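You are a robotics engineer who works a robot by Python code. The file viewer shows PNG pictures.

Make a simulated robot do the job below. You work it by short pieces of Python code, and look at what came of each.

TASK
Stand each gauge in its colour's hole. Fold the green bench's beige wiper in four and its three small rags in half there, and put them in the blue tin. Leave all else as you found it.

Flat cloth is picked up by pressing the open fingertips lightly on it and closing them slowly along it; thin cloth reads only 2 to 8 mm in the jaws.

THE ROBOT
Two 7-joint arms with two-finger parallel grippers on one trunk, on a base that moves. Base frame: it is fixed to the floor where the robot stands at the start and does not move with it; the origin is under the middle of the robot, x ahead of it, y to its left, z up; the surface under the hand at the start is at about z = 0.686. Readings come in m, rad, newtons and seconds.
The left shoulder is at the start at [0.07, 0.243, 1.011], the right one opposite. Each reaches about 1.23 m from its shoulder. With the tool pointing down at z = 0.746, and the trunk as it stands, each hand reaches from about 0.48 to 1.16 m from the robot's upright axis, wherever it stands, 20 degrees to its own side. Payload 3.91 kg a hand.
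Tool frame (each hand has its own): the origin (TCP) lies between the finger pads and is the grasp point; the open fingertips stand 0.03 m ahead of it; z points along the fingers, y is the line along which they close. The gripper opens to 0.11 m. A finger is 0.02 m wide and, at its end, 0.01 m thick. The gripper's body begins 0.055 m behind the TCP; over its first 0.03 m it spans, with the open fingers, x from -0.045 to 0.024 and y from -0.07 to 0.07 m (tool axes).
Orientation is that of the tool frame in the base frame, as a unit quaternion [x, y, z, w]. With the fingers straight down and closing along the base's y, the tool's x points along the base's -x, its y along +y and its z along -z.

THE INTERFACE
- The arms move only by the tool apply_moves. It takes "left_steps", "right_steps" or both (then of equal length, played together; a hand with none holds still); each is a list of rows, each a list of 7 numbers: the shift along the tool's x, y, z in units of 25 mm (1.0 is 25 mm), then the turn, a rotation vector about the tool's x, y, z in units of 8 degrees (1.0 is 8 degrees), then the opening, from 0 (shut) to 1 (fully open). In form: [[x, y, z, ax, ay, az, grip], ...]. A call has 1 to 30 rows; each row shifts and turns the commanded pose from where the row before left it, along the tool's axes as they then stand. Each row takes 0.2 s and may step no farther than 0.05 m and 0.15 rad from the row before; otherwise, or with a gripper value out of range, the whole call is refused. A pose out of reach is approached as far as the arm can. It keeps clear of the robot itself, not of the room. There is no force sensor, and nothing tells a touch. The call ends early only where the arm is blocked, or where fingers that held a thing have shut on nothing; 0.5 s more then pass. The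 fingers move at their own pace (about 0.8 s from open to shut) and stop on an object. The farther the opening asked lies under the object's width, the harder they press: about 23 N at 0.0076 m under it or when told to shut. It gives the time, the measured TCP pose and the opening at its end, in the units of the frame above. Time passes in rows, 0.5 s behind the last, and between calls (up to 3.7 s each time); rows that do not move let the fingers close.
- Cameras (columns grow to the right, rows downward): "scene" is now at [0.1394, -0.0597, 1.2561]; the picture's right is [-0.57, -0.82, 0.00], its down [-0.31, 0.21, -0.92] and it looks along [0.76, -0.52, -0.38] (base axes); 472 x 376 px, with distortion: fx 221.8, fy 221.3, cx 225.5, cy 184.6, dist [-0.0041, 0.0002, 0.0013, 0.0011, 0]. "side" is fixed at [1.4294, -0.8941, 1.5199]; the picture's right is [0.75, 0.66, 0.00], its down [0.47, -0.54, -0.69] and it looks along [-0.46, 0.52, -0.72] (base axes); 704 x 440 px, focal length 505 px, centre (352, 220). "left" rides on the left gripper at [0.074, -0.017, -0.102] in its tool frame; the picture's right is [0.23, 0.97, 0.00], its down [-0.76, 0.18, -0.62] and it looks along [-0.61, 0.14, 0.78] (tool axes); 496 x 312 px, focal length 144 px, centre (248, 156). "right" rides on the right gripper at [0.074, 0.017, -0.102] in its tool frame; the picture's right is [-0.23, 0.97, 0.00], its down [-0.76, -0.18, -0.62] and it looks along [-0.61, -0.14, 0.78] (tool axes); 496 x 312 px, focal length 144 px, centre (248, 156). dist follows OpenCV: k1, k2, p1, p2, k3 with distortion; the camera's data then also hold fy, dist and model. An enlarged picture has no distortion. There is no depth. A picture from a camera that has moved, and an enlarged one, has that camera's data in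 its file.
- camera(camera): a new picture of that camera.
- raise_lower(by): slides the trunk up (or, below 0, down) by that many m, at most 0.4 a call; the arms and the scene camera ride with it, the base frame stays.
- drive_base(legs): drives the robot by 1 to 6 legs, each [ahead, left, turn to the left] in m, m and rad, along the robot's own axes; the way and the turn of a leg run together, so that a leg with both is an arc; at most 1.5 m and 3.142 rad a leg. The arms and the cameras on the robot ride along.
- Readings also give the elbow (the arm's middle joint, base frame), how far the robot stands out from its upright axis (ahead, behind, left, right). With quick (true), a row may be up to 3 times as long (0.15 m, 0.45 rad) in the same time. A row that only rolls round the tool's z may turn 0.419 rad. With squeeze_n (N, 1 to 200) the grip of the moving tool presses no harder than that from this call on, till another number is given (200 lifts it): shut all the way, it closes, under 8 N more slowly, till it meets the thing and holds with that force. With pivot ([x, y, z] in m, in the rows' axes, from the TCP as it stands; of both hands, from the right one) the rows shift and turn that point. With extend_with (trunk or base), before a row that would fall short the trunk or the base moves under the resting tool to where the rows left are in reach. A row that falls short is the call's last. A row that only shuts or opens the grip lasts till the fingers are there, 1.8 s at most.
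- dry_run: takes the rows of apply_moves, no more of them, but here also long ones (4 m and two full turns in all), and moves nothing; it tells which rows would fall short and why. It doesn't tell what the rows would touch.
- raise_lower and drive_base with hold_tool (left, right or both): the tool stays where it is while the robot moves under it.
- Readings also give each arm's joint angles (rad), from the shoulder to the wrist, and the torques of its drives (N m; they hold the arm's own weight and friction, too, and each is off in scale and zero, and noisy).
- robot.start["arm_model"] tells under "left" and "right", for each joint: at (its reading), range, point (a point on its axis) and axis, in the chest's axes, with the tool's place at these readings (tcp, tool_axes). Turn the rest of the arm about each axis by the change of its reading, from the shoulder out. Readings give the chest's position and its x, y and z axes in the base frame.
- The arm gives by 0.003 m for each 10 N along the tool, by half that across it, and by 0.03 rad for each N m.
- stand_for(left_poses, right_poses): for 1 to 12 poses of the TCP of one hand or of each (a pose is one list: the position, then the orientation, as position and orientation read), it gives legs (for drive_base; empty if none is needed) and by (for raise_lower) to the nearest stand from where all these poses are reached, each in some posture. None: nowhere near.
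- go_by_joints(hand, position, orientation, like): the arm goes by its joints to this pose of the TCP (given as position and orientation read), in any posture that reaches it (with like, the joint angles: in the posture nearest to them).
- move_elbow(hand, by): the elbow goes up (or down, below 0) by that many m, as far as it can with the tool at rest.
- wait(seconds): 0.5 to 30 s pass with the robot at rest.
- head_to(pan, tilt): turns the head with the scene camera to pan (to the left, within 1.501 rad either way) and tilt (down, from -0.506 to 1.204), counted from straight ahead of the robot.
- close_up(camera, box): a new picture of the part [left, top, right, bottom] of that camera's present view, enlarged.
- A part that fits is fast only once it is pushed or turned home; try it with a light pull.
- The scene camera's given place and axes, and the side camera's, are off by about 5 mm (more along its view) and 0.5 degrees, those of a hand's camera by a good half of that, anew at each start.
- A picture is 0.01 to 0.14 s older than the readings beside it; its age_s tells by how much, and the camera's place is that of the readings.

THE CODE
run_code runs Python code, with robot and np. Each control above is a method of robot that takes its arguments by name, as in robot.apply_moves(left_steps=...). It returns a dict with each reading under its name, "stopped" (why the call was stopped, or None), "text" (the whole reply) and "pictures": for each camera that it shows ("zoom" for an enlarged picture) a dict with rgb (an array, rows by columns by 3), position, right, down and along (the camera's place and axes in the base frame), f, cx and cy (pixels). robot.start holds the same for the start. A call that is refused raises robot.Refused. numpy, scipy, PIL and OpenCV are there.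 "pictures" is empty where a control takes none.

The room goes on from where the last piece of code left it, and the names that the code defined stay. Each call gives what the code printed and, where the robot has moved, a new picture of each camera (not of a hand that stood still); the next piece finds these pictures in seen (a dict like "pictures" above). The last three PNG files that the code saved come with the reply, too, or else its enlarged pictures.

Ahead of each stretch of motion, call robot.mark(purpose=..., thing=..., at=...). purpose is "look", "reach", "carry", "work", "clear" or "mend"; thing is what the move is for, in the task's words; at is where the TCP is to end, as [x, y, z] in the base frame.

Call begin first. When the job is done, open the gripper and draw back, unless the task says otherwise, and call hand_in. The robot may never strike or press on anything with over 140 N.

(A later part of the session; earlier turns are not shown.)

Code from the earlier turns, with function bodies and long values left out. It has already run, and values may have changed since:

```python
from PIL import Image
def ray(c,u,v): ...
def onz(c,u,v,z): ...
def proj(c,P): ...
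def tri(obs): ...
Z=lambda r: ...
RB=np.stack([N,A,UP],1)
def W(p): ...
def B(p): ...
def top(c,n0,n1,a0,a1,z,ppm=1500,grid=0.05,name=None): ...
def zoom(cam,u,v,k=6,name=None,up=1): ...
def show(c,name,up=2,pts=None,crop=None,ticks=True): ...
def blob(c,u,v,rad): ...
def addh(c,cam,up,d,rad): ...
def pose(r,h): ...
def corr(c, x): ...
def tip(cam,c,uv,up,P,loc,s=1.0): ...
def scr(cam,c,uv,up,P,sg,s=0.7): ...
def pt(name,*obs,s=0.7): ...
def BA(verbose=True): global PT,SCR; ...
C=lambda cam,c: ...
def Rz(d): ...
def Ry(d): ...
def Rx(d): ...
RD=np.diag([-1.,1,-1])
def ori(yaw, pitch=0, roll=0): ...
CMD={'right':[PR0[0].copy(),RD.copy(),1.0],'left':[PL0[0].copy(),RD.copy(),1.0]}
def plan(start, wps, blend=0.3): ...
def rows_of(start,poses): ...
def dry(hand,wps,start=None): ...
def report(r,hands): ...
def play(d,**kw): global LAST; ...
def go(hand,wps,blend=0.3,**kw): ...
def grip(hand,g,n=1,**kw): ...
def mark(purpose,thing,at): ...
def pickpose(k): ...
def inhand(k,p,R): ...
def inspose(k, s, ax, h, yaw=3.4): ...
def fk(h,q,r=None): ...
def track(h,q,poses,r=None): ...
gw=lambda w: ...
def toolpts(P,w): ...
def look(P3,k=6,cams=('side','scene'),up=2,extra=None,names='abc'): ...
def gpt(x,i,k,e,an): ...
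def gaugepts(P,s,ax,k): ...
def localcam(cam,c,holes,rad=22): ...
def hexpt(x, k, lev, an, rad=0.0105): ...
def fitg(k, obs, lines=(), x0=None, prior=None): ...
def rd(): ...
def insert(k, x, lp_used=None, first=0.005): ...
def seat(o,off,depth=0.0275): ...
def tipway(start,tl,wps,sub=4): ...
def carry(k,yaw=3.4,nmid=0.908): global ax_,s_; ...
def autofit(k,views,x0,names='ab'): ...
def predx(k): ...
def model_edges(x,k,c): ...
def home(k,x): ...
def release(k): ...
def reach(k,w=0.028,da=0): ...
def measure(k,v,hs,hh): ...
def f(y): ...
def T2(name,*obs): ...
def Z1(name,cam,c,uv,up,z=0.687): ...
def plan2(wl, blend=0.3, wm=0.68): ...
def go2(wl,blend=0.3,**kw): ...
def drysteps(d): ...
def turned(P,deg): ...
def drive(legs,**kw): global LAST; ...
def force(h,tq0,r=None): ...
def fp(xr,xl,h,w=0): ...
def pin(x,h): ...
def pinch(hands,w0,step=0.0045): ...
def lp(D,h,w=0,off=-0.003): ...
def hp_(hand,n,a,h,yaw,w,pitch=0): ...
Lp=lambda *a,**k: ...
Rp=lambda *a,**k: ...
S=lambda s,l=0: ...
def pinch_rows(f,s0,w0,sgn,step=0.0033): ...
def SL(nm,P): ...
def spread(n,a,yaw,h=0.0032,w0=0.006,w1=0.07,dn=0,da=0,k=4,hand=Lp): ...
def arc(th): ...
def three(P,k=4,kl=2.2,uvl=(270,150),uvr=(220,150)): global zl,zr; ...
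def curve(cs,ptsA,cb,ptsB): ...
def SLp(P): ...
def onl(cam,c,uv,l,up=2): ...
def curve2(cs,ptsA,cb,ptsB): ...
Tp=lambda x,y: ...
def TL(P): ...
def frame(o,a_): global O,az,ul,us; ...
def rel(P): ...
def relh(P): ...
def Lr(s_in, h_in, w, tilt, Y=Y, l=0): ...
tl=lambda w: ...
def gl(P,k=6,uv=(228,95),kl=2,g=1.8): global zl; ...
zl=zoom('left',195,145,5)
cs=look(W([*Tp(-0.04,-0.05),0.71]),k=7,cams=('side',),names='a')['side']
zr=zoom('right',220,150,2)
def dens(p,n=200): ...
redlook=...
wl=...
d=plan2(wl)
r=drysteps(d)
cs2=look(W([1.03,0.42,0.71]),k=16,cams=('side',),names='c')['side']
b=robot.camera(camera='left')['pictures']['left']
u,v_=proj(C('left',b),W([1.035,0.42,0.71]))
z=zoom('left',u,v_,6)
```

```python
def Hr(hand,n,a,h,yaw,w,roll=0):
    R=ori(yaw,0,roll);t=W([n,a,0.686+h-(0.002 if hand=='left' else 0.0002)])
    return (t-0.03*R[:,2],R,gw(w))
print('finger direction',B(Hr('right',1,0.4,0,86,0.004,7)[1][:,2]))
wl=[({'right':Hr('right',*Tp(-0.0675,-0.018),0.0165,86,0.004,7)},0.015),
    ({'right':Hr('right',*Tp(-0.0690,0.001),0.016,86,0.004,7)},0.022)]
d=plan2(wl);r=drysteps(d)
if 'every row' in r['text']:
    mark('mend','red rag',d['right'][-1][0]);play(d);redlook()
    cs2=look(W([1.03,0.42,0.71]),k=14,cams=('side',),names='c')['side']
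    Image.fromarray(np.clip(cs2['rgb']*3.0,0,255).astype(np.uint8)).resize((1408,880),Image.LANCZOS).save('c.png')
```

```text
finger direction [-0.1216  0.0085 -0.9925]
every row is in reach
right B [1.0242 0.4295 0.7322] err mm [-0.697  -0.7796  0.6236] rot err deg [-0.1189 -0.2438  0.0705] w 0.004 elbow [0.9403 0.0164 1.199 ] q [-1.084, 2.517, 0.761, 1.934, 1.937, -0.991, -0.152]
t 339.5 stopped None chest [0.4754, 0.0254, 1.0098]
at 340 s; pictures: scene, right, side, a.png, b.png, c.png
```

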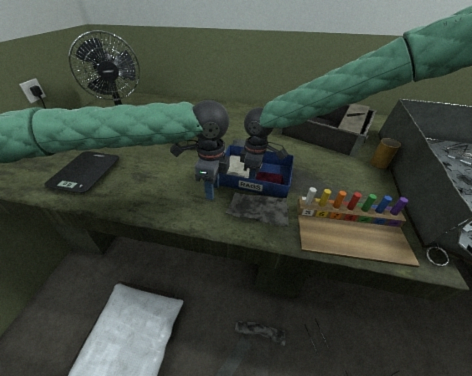

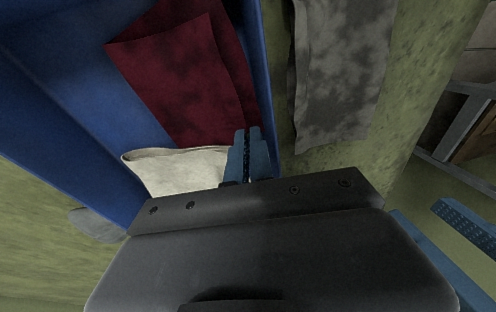

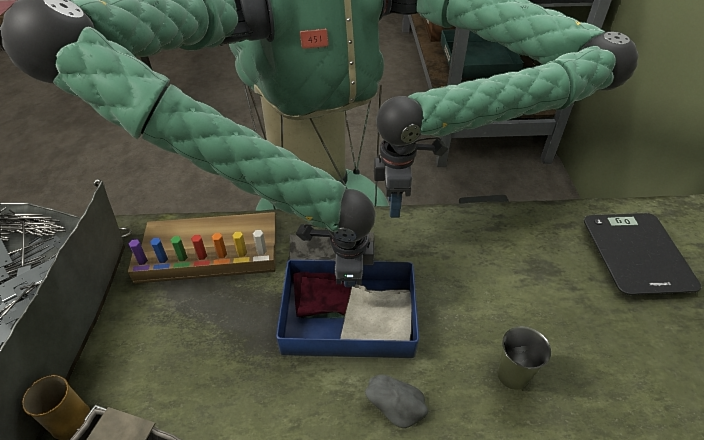

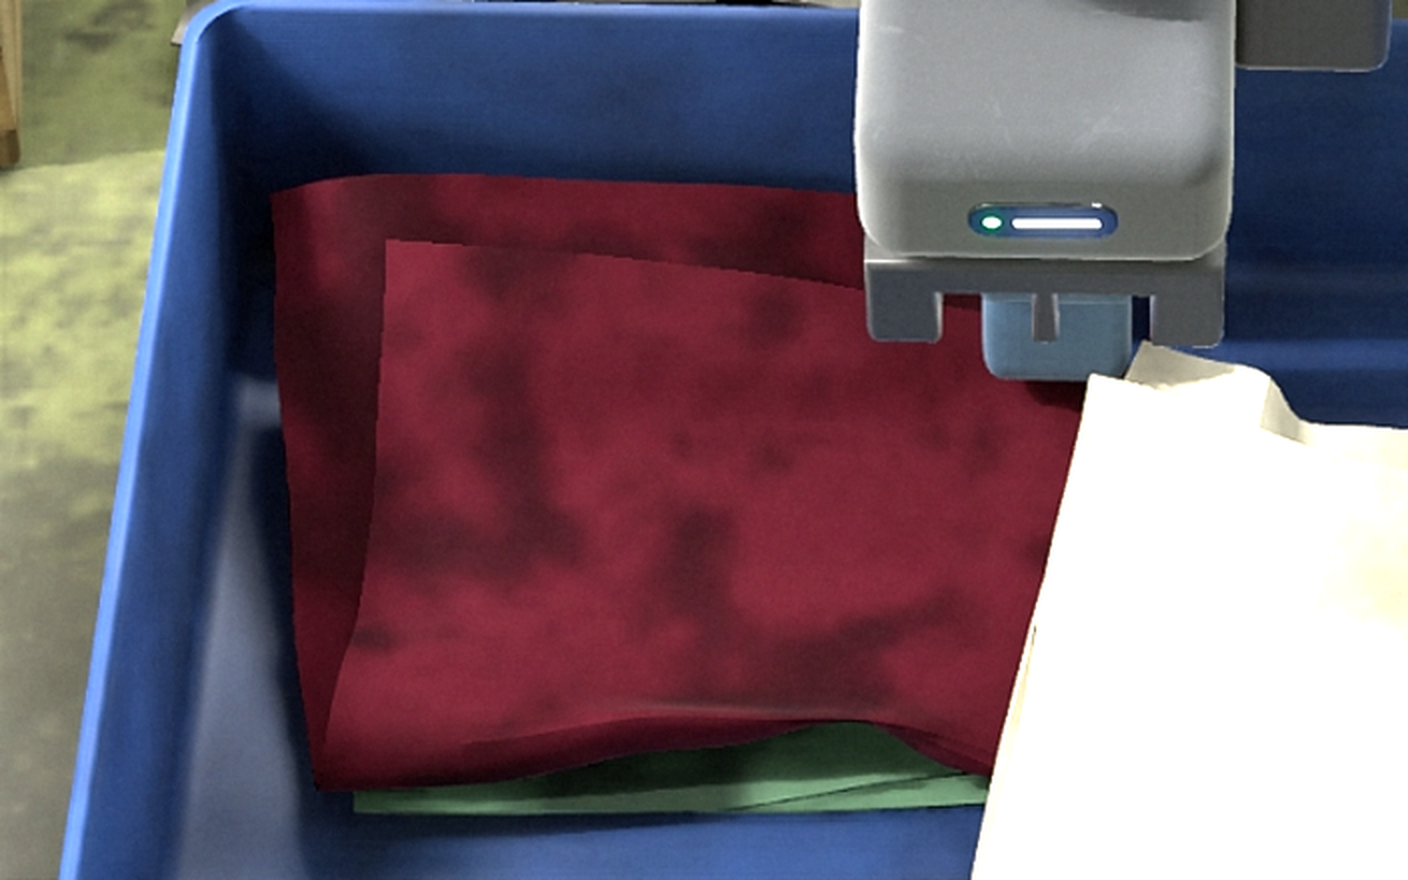

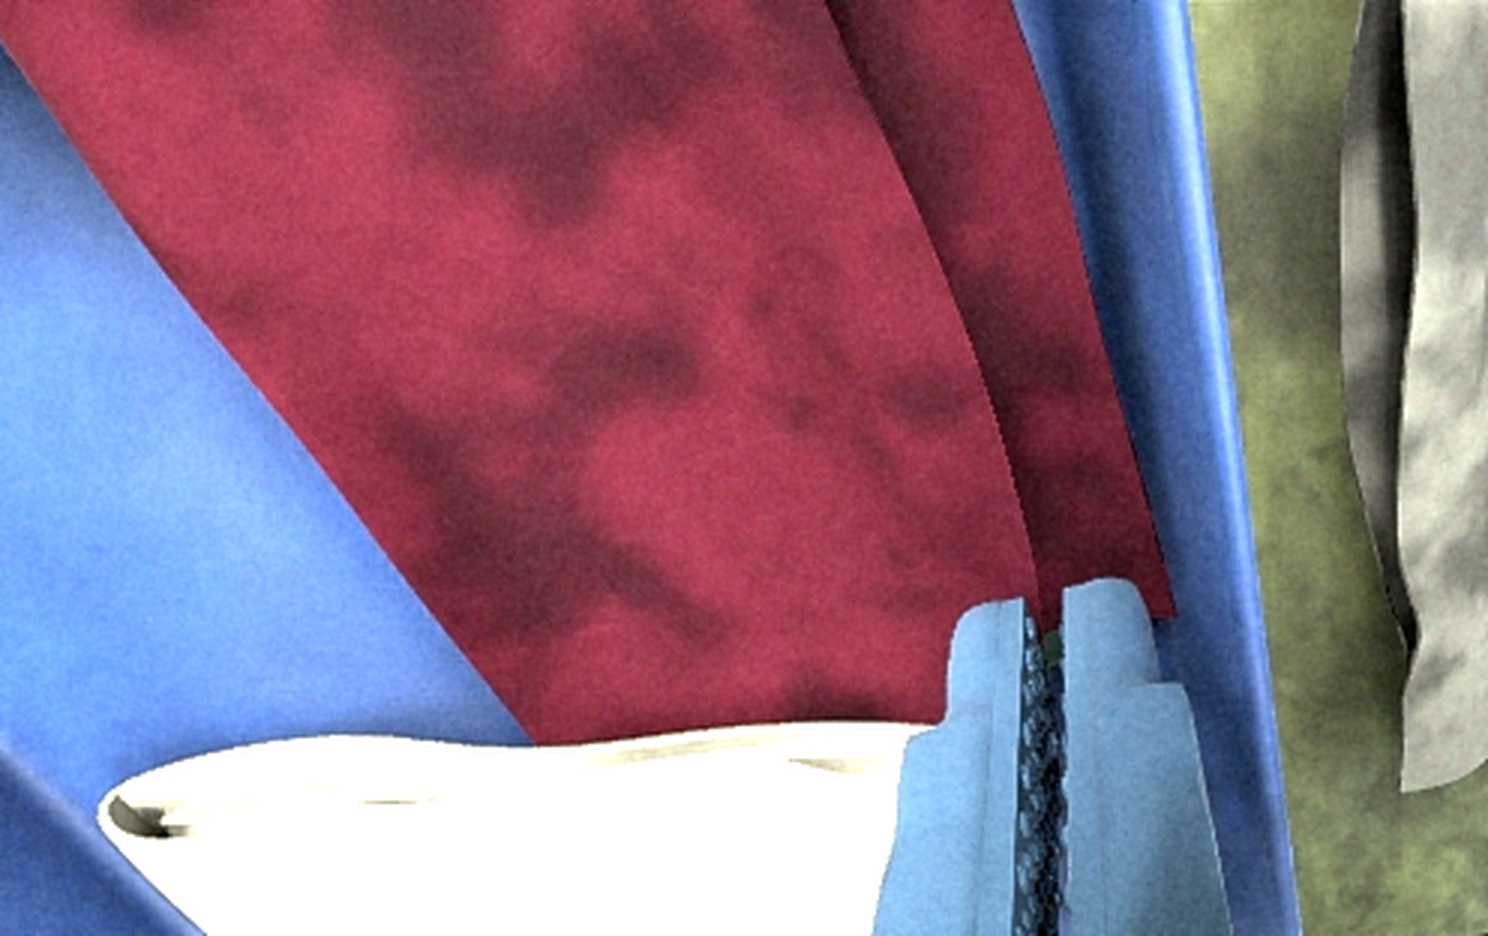

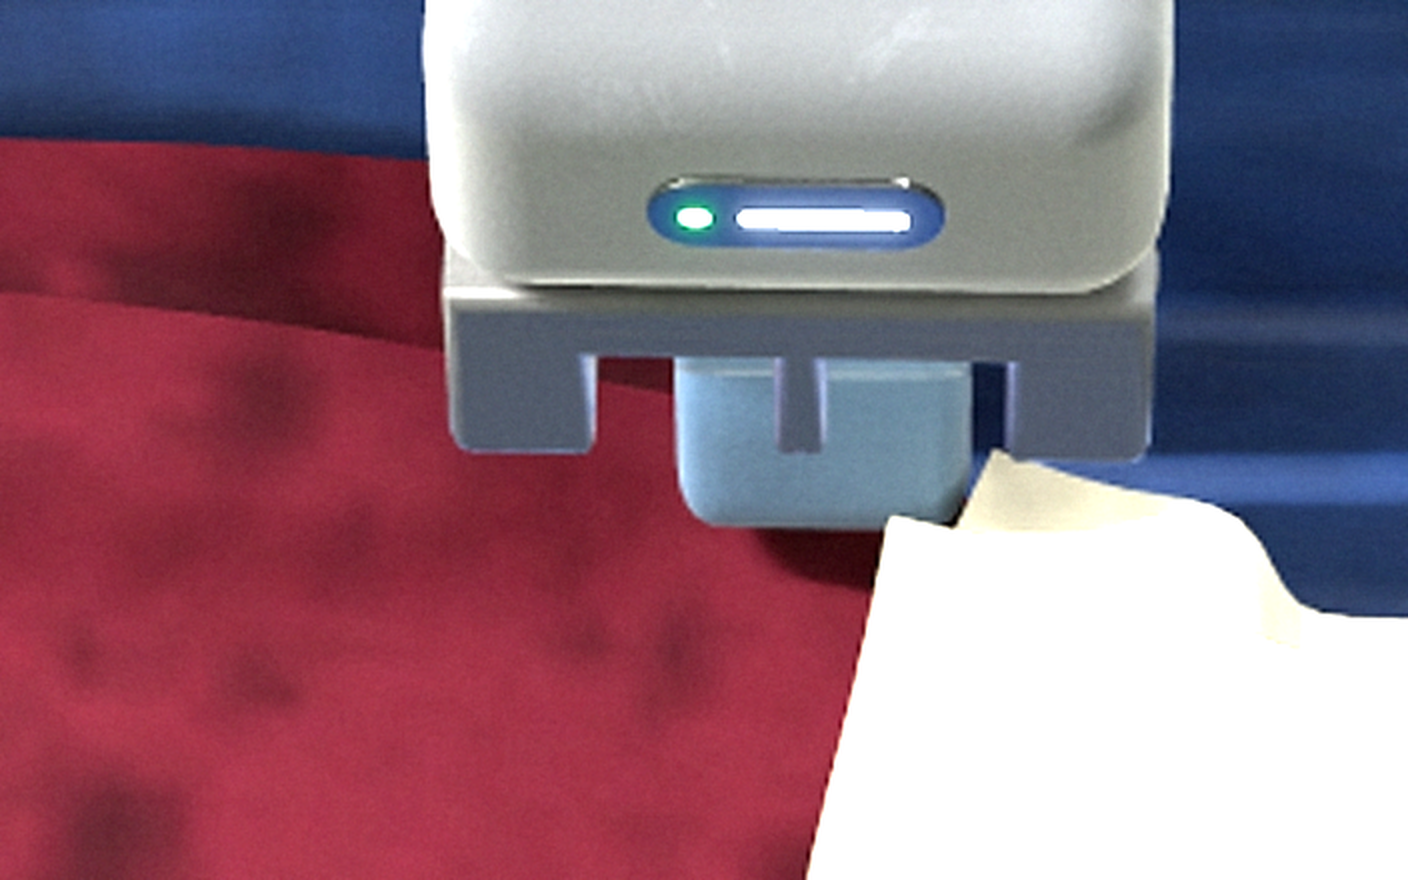

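```python
wl=[({'right':Hr('right',*Tp(-0.069,-0.001),0.011,86,0.004,7)},0.015),
    ({'right':Hr('right',*Tp(-0.069,-0.012),0.012,86,0.004,7)},0.02),
    ({'right':Hr('right',*Tp(-0.069,-0.026),0.015,86,0.004,7)},0.022),
    ({'right':Hr('right',*Tp(-0.067,-0.034),0.03,86,0.004,7)},0.04),
    ({'right':Hr('right',*Tp(-0.062,-0.06),0.085,86,0.02,3)},0.09)]
d=plan2(wl);r=drysteps(d)
if 'every row' in r['text']:
    mark('mend','red rag',d['right'][-1][0]);play(d);redlook()
    cs2=look(W([1.03,0.42,0.71]),k=12,cams=('side',),names='c')['side']
    Image.fromarray(np.clip(cs2['rgb']*2.0,0,255).astype(np.uint8)).resize((1408,880),Image.LANCZOS).save('c.png')
```

```text
every row is in reach
right B [1.0239 0.3679 0.8012] err mm [-1.6123 -1.1885  0.4411] rot err deg [-0.0293 -0.0607  0.1334] w 0.02 elbow [ 0.897  -0.0558  1.237 ] q [-0.927, 2.398, 0.719, 2.032, 1.906, -1.056, -0.169]
t 342.7 stopped None chest [0.4743, 0.0253, 1.0098]
at 343 s; pictures: scene, right, side, a.png, b.png, c.png
```

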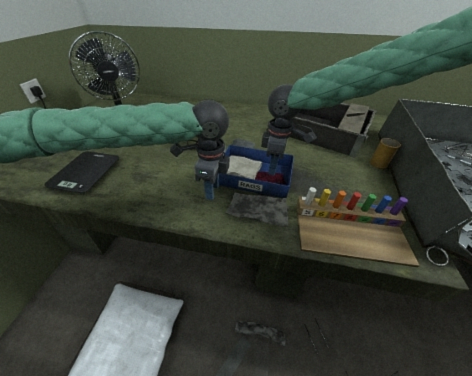

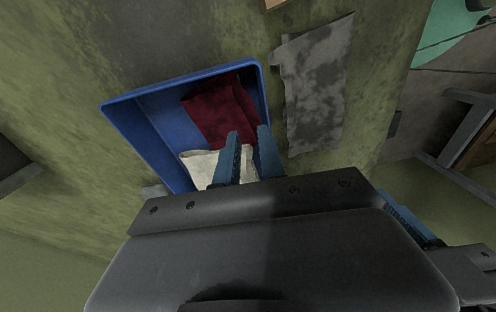

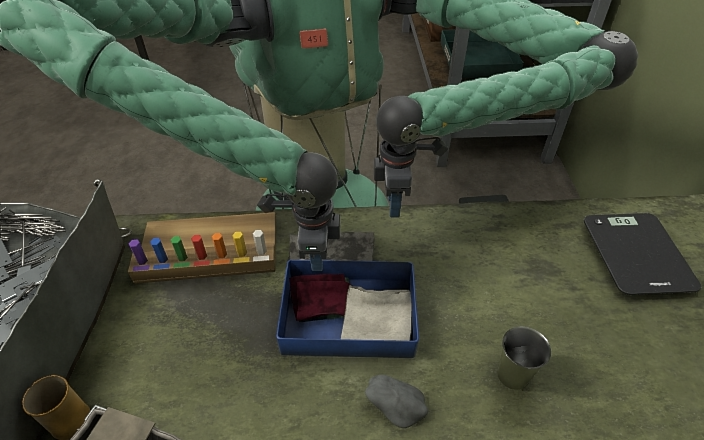

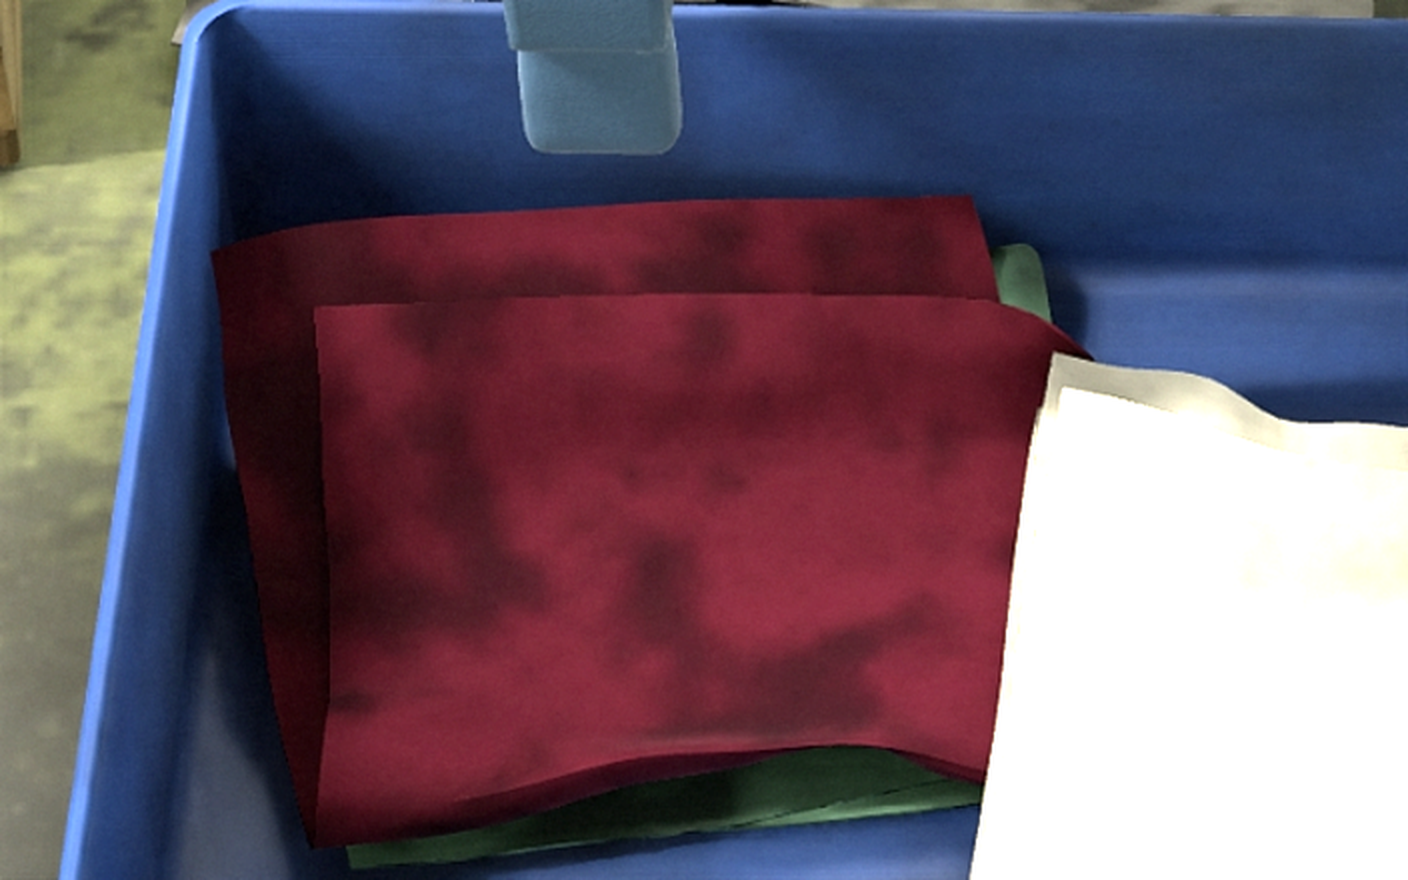

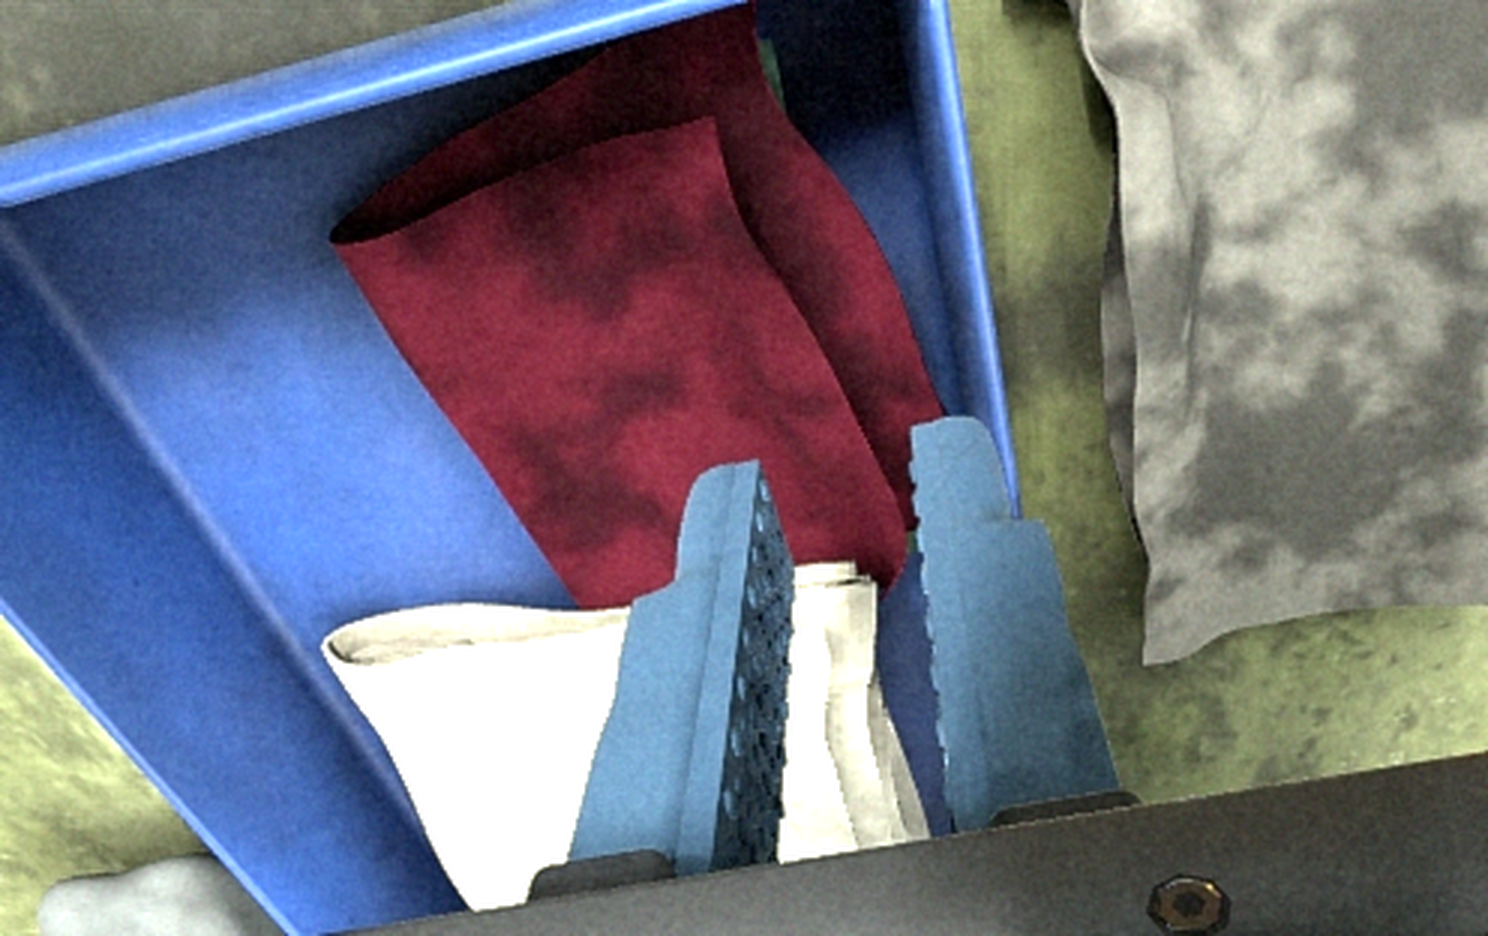

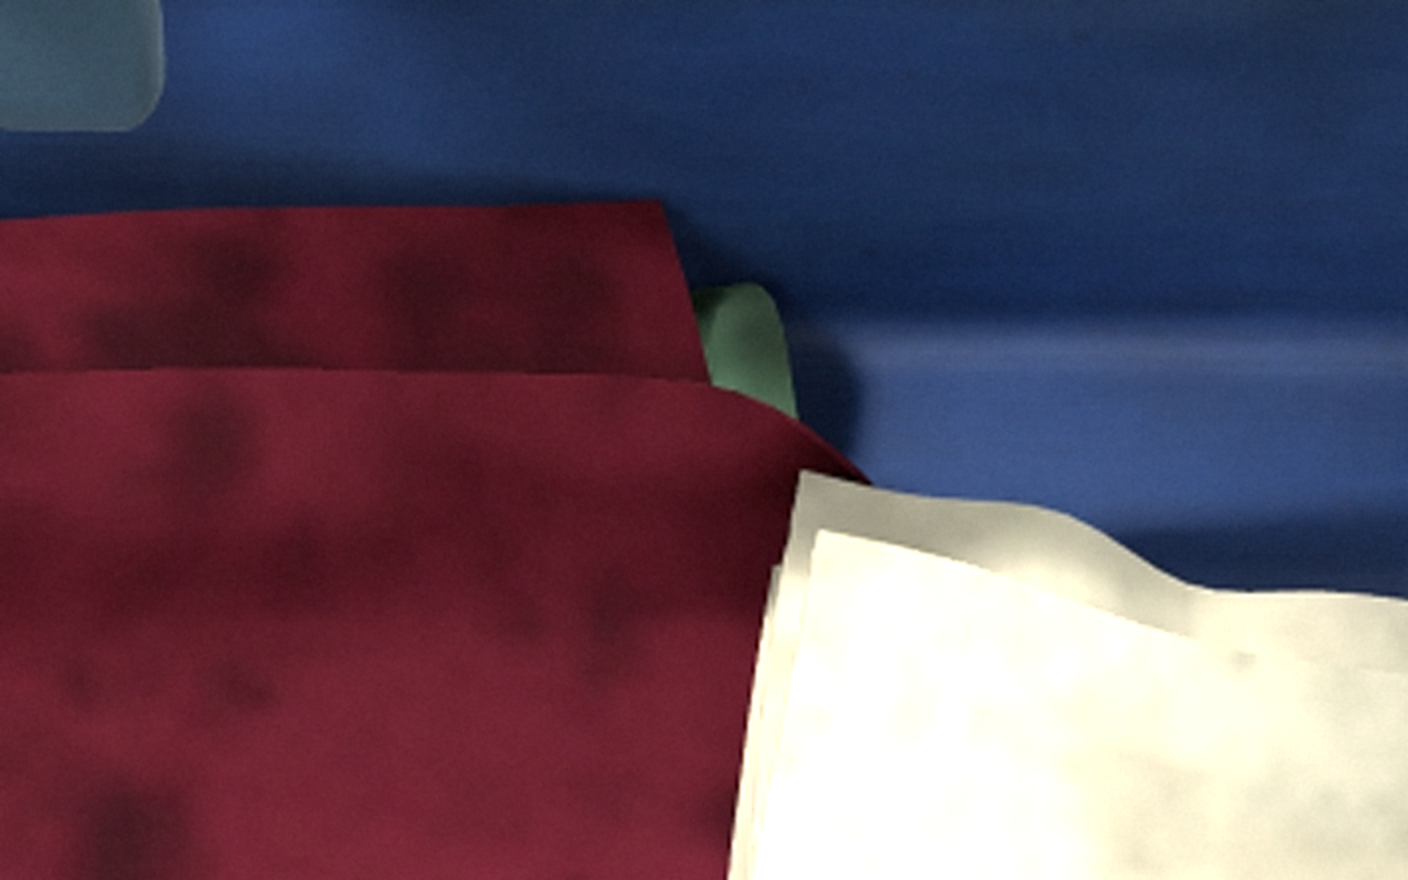

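```python
for nm,obs in [('top-right',[('side',cs,(314,307),2),('right',zr,(714,117),3)]),
 ('wiper corner',[('side',cs,(1053,352),2),('right',zr,(876,583),3)]),
 ('crease-right',[('side',cs,(315,845),2),('right',zr,(333,240),3)])]:
    P=T2(nm,*obs);print('   tin',TL(P),'h',round(P[2]-0.686,4))
def curve(camA,cA,upA,ptsA,camB,cB,upB,ptsB):
    out=[]
    for q in np.array(ptsA,float):
        best=None
        for p in dens(np.array(ptsB,float),250):
            P,e=tri([(C(camA,cA),q[0]/upA,q[1]/upA),(C(camB,cB),p[0]/upB,p[1]/upB)])
            if best is None or e[0]<best[0]: best=(e[0],B(P),p)
        print(q,best[2].round(),TL(best[1]),round(best[1][2]-0.686,4),round(best[0]*1000,2));out.append(best[1])
    return np.array(out)
print('top edge')
te=curve('side',cs,2,[(400,304),(500,298),(600,295),(700,293),(800,294),(900,296),(990,301),(1040,319),(1090,357)],'right',zr,3,[(714,117),(725,165),(745,225),(785,290),(830,365),(865,435),(895,500),(905,545),(900,575),(890,595),(880,612)])
print('low edge')
le=curve('side',cs,2,[(300,228),(400,217),(500,211),(600,205),(700,200),(800,198)],'right',zr,3,[(752,5),(760,70),(790,120),(830,170),(870,230),(905,310),(925,370),(945,415)])
for nm,uv in (('low-left',(972,196)),('low-right',(212,251))):
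    print(TL(Z1(nm,'side',cs,uv,2,z=0.707)))
```

```text
top-right [1.0279 0.3232 0.7196] 0.0
   tin [-0.0549 -0.1056] h 0.0336
wiper corner [1.0299 0.4277 0.7045] 0.5
   tin [-0.0602 -0.0012] h 0.0185
crease-right [1.104  0.3243 0.6994] 0.4
   tin [ 0.021  -0.0992] h 0.0134
top edge
[400. 304.] [736. 199.] [-0.0548 -0.0933] 0.0348 0.06
[500. 298.] [774. 273.] [-0.0575 -0.0795] 0.0329 0.06
[600. 295.] [813. 336.] [-0.0609 -0.0656] 0.0296 0.01
[700. 293.] [845. 396.] [-0.0639 -0.0515] 0.0267 0.07
[800. 294.] [871. 449.] [-0.0663 -0.0375] 0.0236 0.05
[900. 296.] [894. 498.] [-0.0684 -0.0232] 0.0206 0.1
[990. 301.] [904. 550.] [-0.0679 -0.0101] 0.0206 0.0
[1040.  319.] [899. 577.] [-0.0653 -0.0028] 0.0201 0.0
[1090.  357.] [891. 593.] [-0.0624  0.0045] 0.015 0.01
low edge
[300. 228.] [771.  88.] [-0.0649 -0.1083] 0.0387 0.04
[400. 217.] [826. 165.] [-0.0703 -0.0948] 0.0347 0.04
[500. 211.] [872. 234.] [-0.0752 -0.081 ] 0.0302 0.02
[600. 205.] [903. 305.] [-0.078  -0.0668] 0.0284 0.03
[700. 200.] [926. 373.] [-0.0799 -0.0525] 0.0276 0.02
[800. 198.] [945. 415.] [-0.0829 -0.0394] 0.023 1.47
low-left [1.0026 0.4174 0.707 ]
[-0.0867 -0.0134]
low-right [1.0075 0.3068 0.707 ]
[-0.0741 -0.1234]
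at 343 s; pictures: none, as the robot has not moved
```

```python
v=look(W([0.92,0.40,0.69]),k=5,cams=('side','scene'),names='ab')
b=robot.camera(camera='right')['pictures']['right'];u,v_=proj(C('right',b),W([0.92,0.39,0.69]));zr=zoom('right',u,v_,1.8)
ims=[top(C(cam,c),0.85,1.0,0.27,0.52,0.690,ppm=3000,grid=0.02) for cam,c in (('side',v['side']),('scene',v['scene']),('right',zr))]
Image.fromarray(np.clip(np.vstack(ims)*1.6,0,255).astype(np.uint8)).save('c.png')
```

```text
at 343 s; pictures: a.png, b.png, c.png
```

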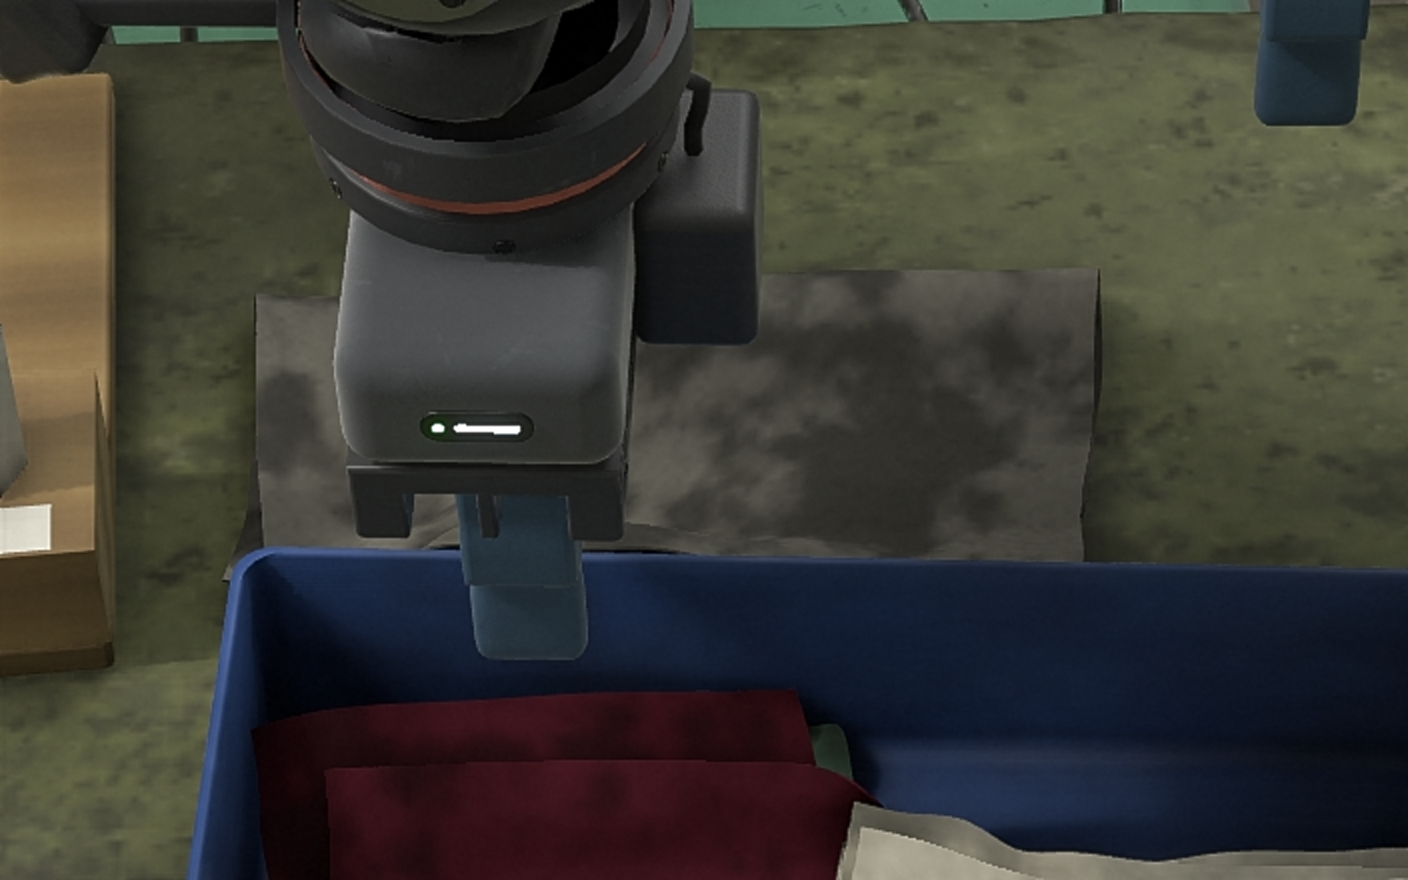

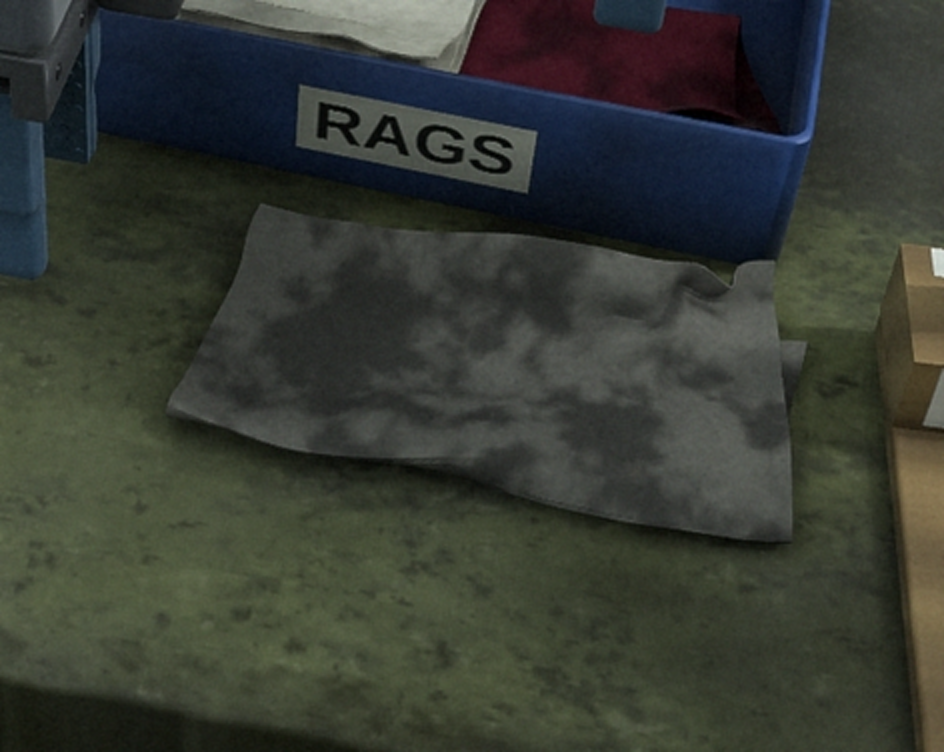

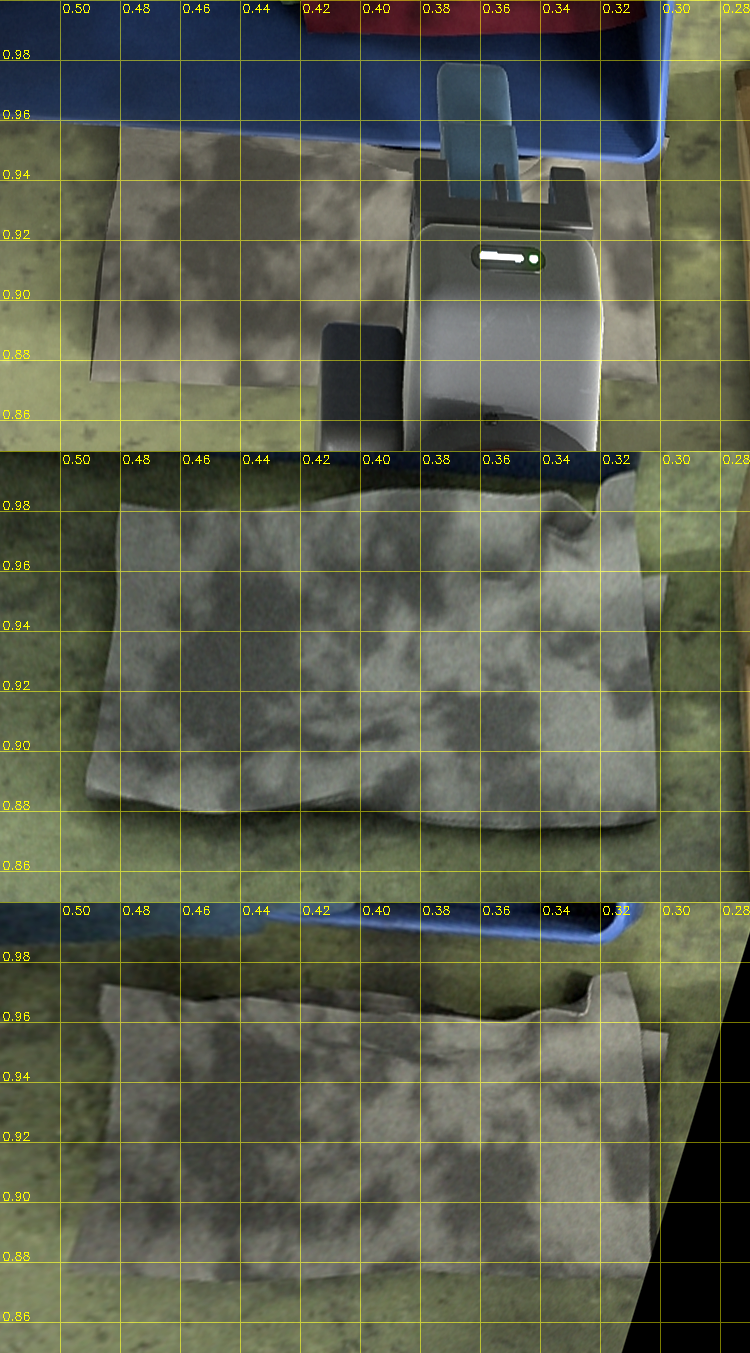

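```python
def Hc(hand,n_in,a,h_in,w,tilt=2.5,az=0):
    # far (inner) finger's inner tip edge at (n_in,a,h_in); tilt>0: near finger lower, fingers point away from the robot
    R=RB@Rz(az)@Ry(-tilt)@Rz(-90 if hand=='left' else 90)@RD
    c=R[:,1]*(1 if hand=='left' else -1)
    e=W([n_in,a,0.686+h_in-(0.002 if hand=='left' else 0.0002)]);t=e-c*max(w,0.004)/2
    return (t-0.03*R[:,2],R,gw(w))
print(B(Hc('left',0.9,0.45,0,0.038)[1][:,2]),B(Hc('left',0.9,0.45,0,0.038)[0]),B(Hc('right',0.9,0.34,0,0.038)[0]))
aL,aR=0.453,0.339;nL,nR=0.903,0.902
wl=[({'left':Hc('left',0.903,0.505,0.075,0.038,1),'right':Hc('right',0.975,0.345,0.08,0.034,0)},0.16),
    ({'left':Hc('left',nL,aL+0.006,0.04,0.038),'right':Hc('right',nR+0.008,aR,0.045,0.038)},0.14),
    ({'left':Hc('left',nL,aL,0.02,0.038),'right':Hc('right',nR,aR,0.02,0.038)},0.06)]
d=plan2(wl);r=drysteps(d)
print(robot.dry_run(right_steps=rows_of(CMD['right'],d['right']+[Hc('right',nR,aR,0.001,0.038),Hc('right',nR,aR,0.001,0.0),Hc('right',nR+0.01,aR,0.04,0.0),Hc('right',nR+0.04,aR,0.09,0.0)]))['text'])
if 'every row' in r['text']:
    mark('reach','grey rag',d['left'][-1][0]);play(d)
    v=three(W([0.89,0.396,0.70]),k=5,kl=3,uvl=(240,130),uvr=(250,130))
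```

```text
[ 0.0436 -0.     -0.999 ] [0.8797 0.45   0.7131] [0.8797 0.34   0.7149]
every row is in reach
every row is in reach
left B [0.8819 0.4522 0.7339] err mm [-0.7849 -0.8303  0.7573] rot err deg [0.0762 0.2444 0.0514] w 0.0382 elbow [0.7186 0.9284 0.951 ] q [1.459, 0.354, -1.623, 2.044, 1.388, -1.531, -0.223]
right B [0.8809 0.3382 0.7346] err mm [-0.8369 -0.7809 -0.3427] rot err deg [ 0.2028 -0.0539  0.0541] w 0.038 elbow [ 0.8971 -0.0628  1.231 ] q [-0.93, 2.388, 0.618, 2.375, 1.504, -0.929, 0.215]
t 344.7 stopped None chest [0.4743, 0.0248, 1.0104]
at 345 s; pictures: scene, right, left, side, a.png, b.png, c.png
```

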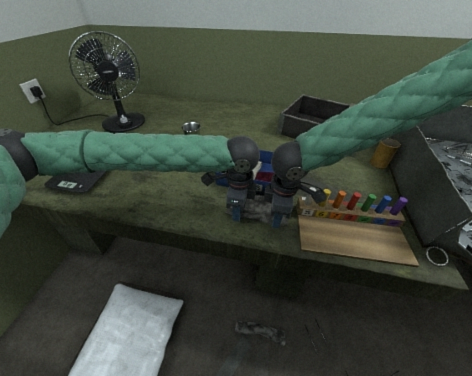

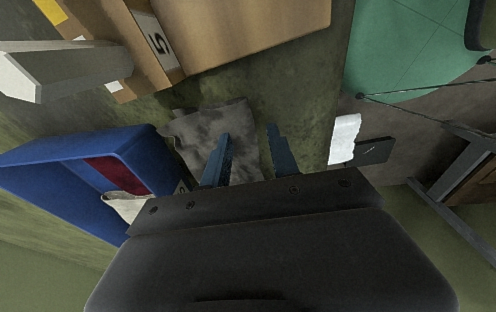

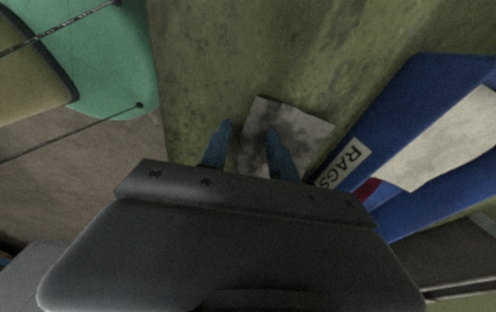

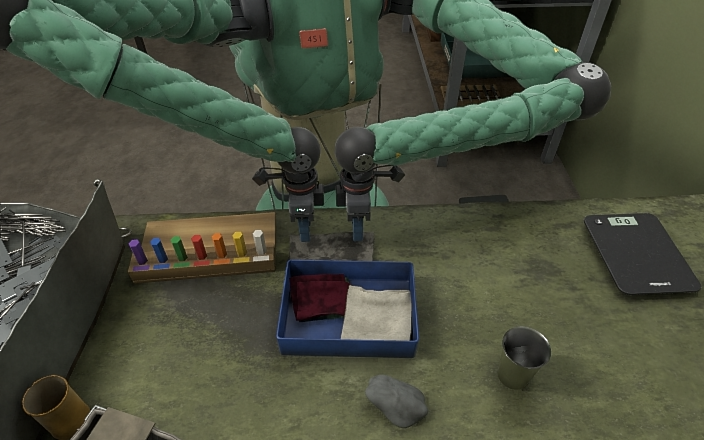

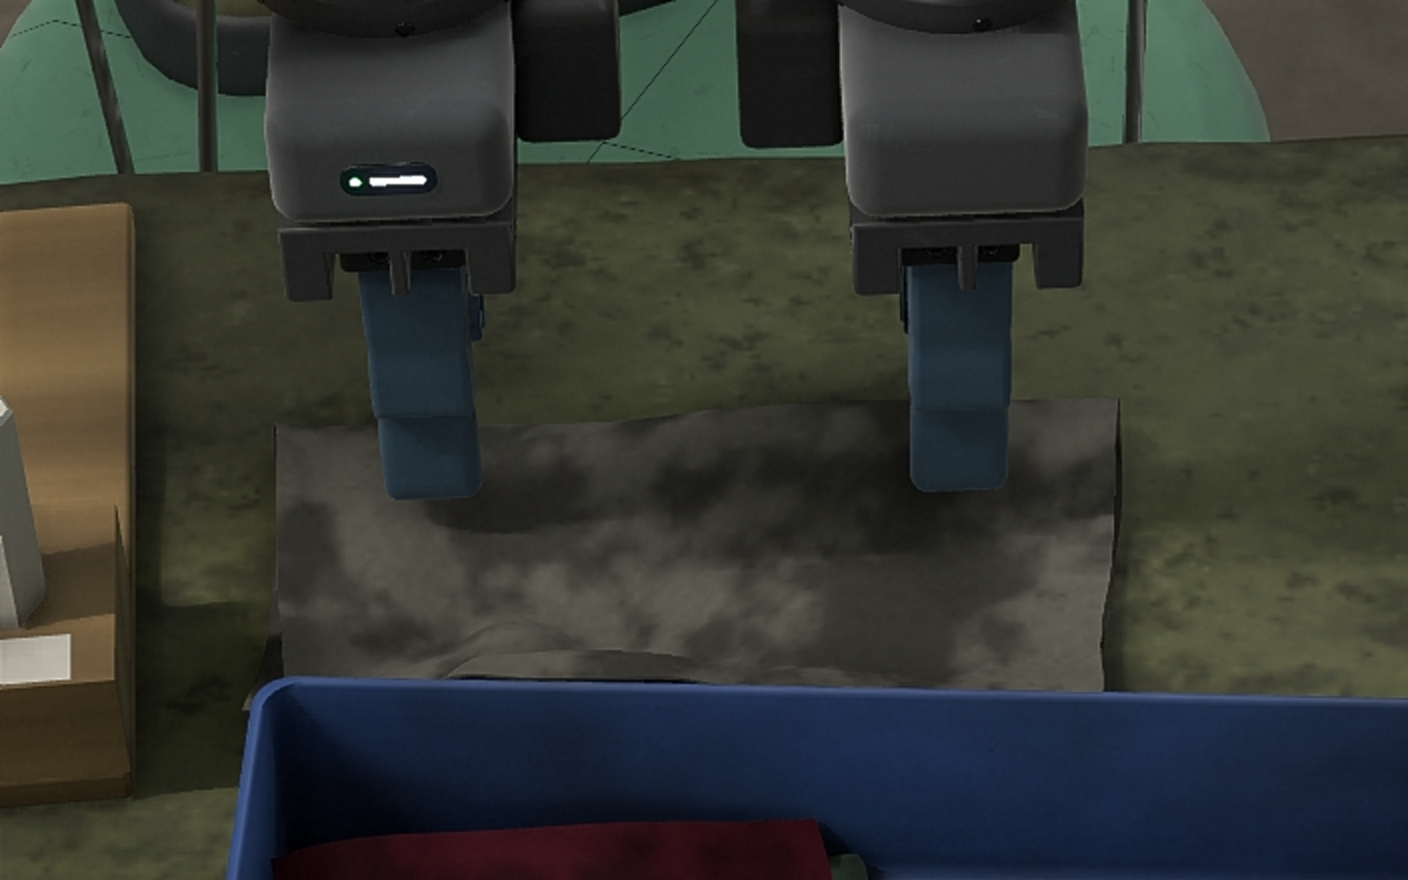

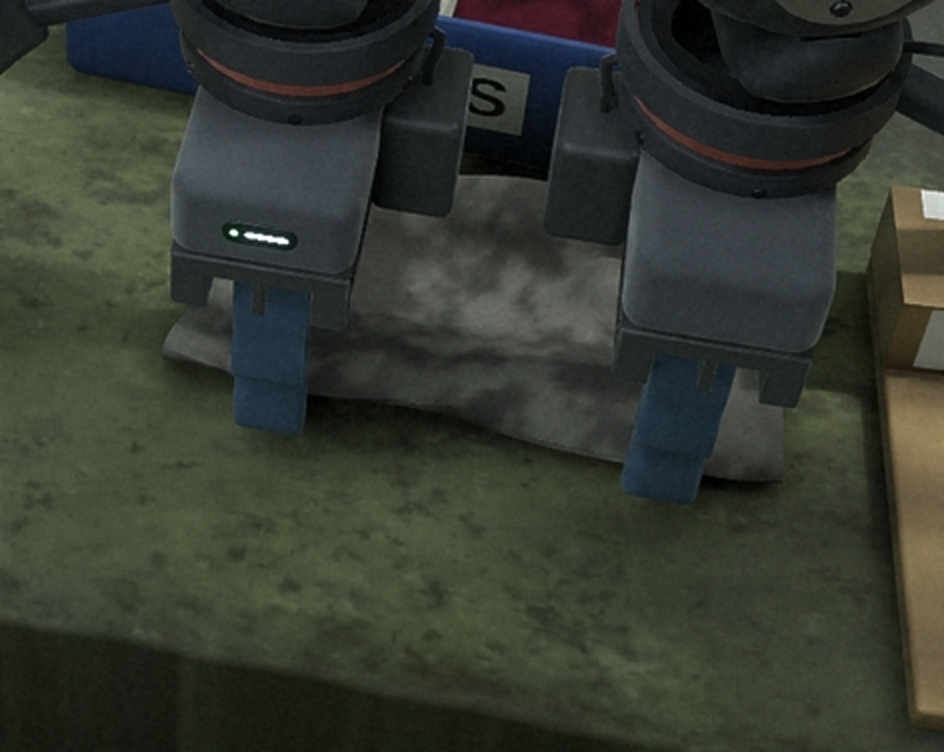

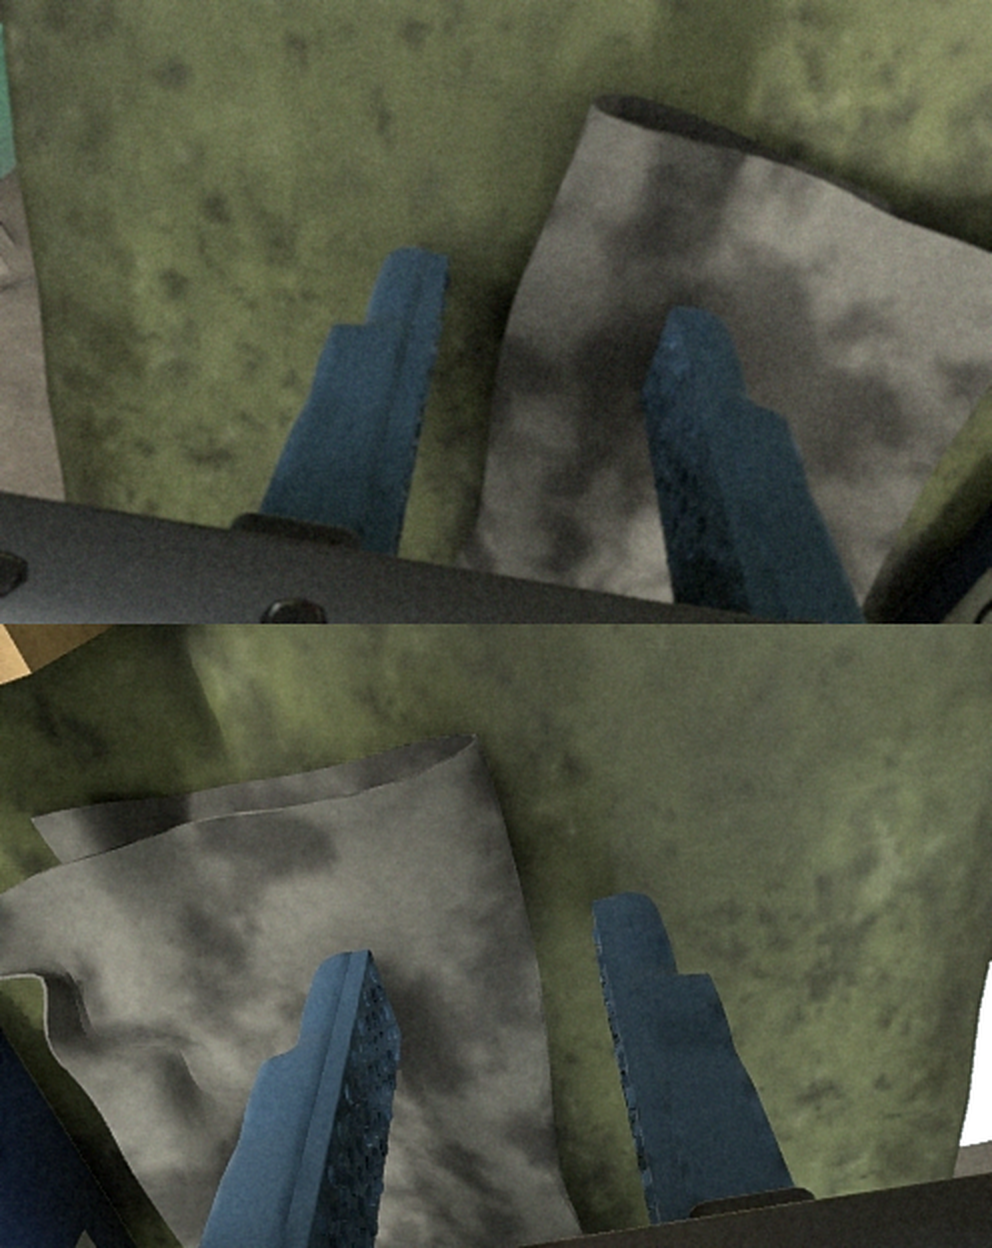

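```python
for uv in ((550,195),(515,290),(495,400)): Z1('L','left',zl,uv,2,0.693)
for uv in ((500,810-624),(522,900-624),(540,1000-624),(550,1120-624)): Z1('R','right',zr,uv,2,0.691)
hL=hR=0.0012
f=lambda h,w,dn=0:{'left':Hc('left',nL+dn,aL,h,w),'right':Hc('right',nR+dn,aR,h,w)}
d=plan2([(f(0.006,0.038),0.04),(f(hL,0.038),0.015)])
ws=list(np.arange(0.038-0.0033,0.004,-0.0033))+[0.0]
for h in d: d[h]+= [f(hL,0.038)[h]]+[f(hL,w)[h] for w in ws]+[f(hL,0.0)[h]]*2
r=drysteps(d);print(len(d['left']))
```

```text
L [0.8791 0.4732 0.693 ]
L [0.877  0.4546 0.693 ]
L [0.8781 0.43   0.693 ]
R [0.8751 0.3136 0.691 ]
R [0.8749 0.3312 0.691 ]
R [0.8758 0.3537 0.691 ]
R [0.8797 0.3859 0.691 ]
every row is in reach
18
at 345 s; pictures: scene, side
```

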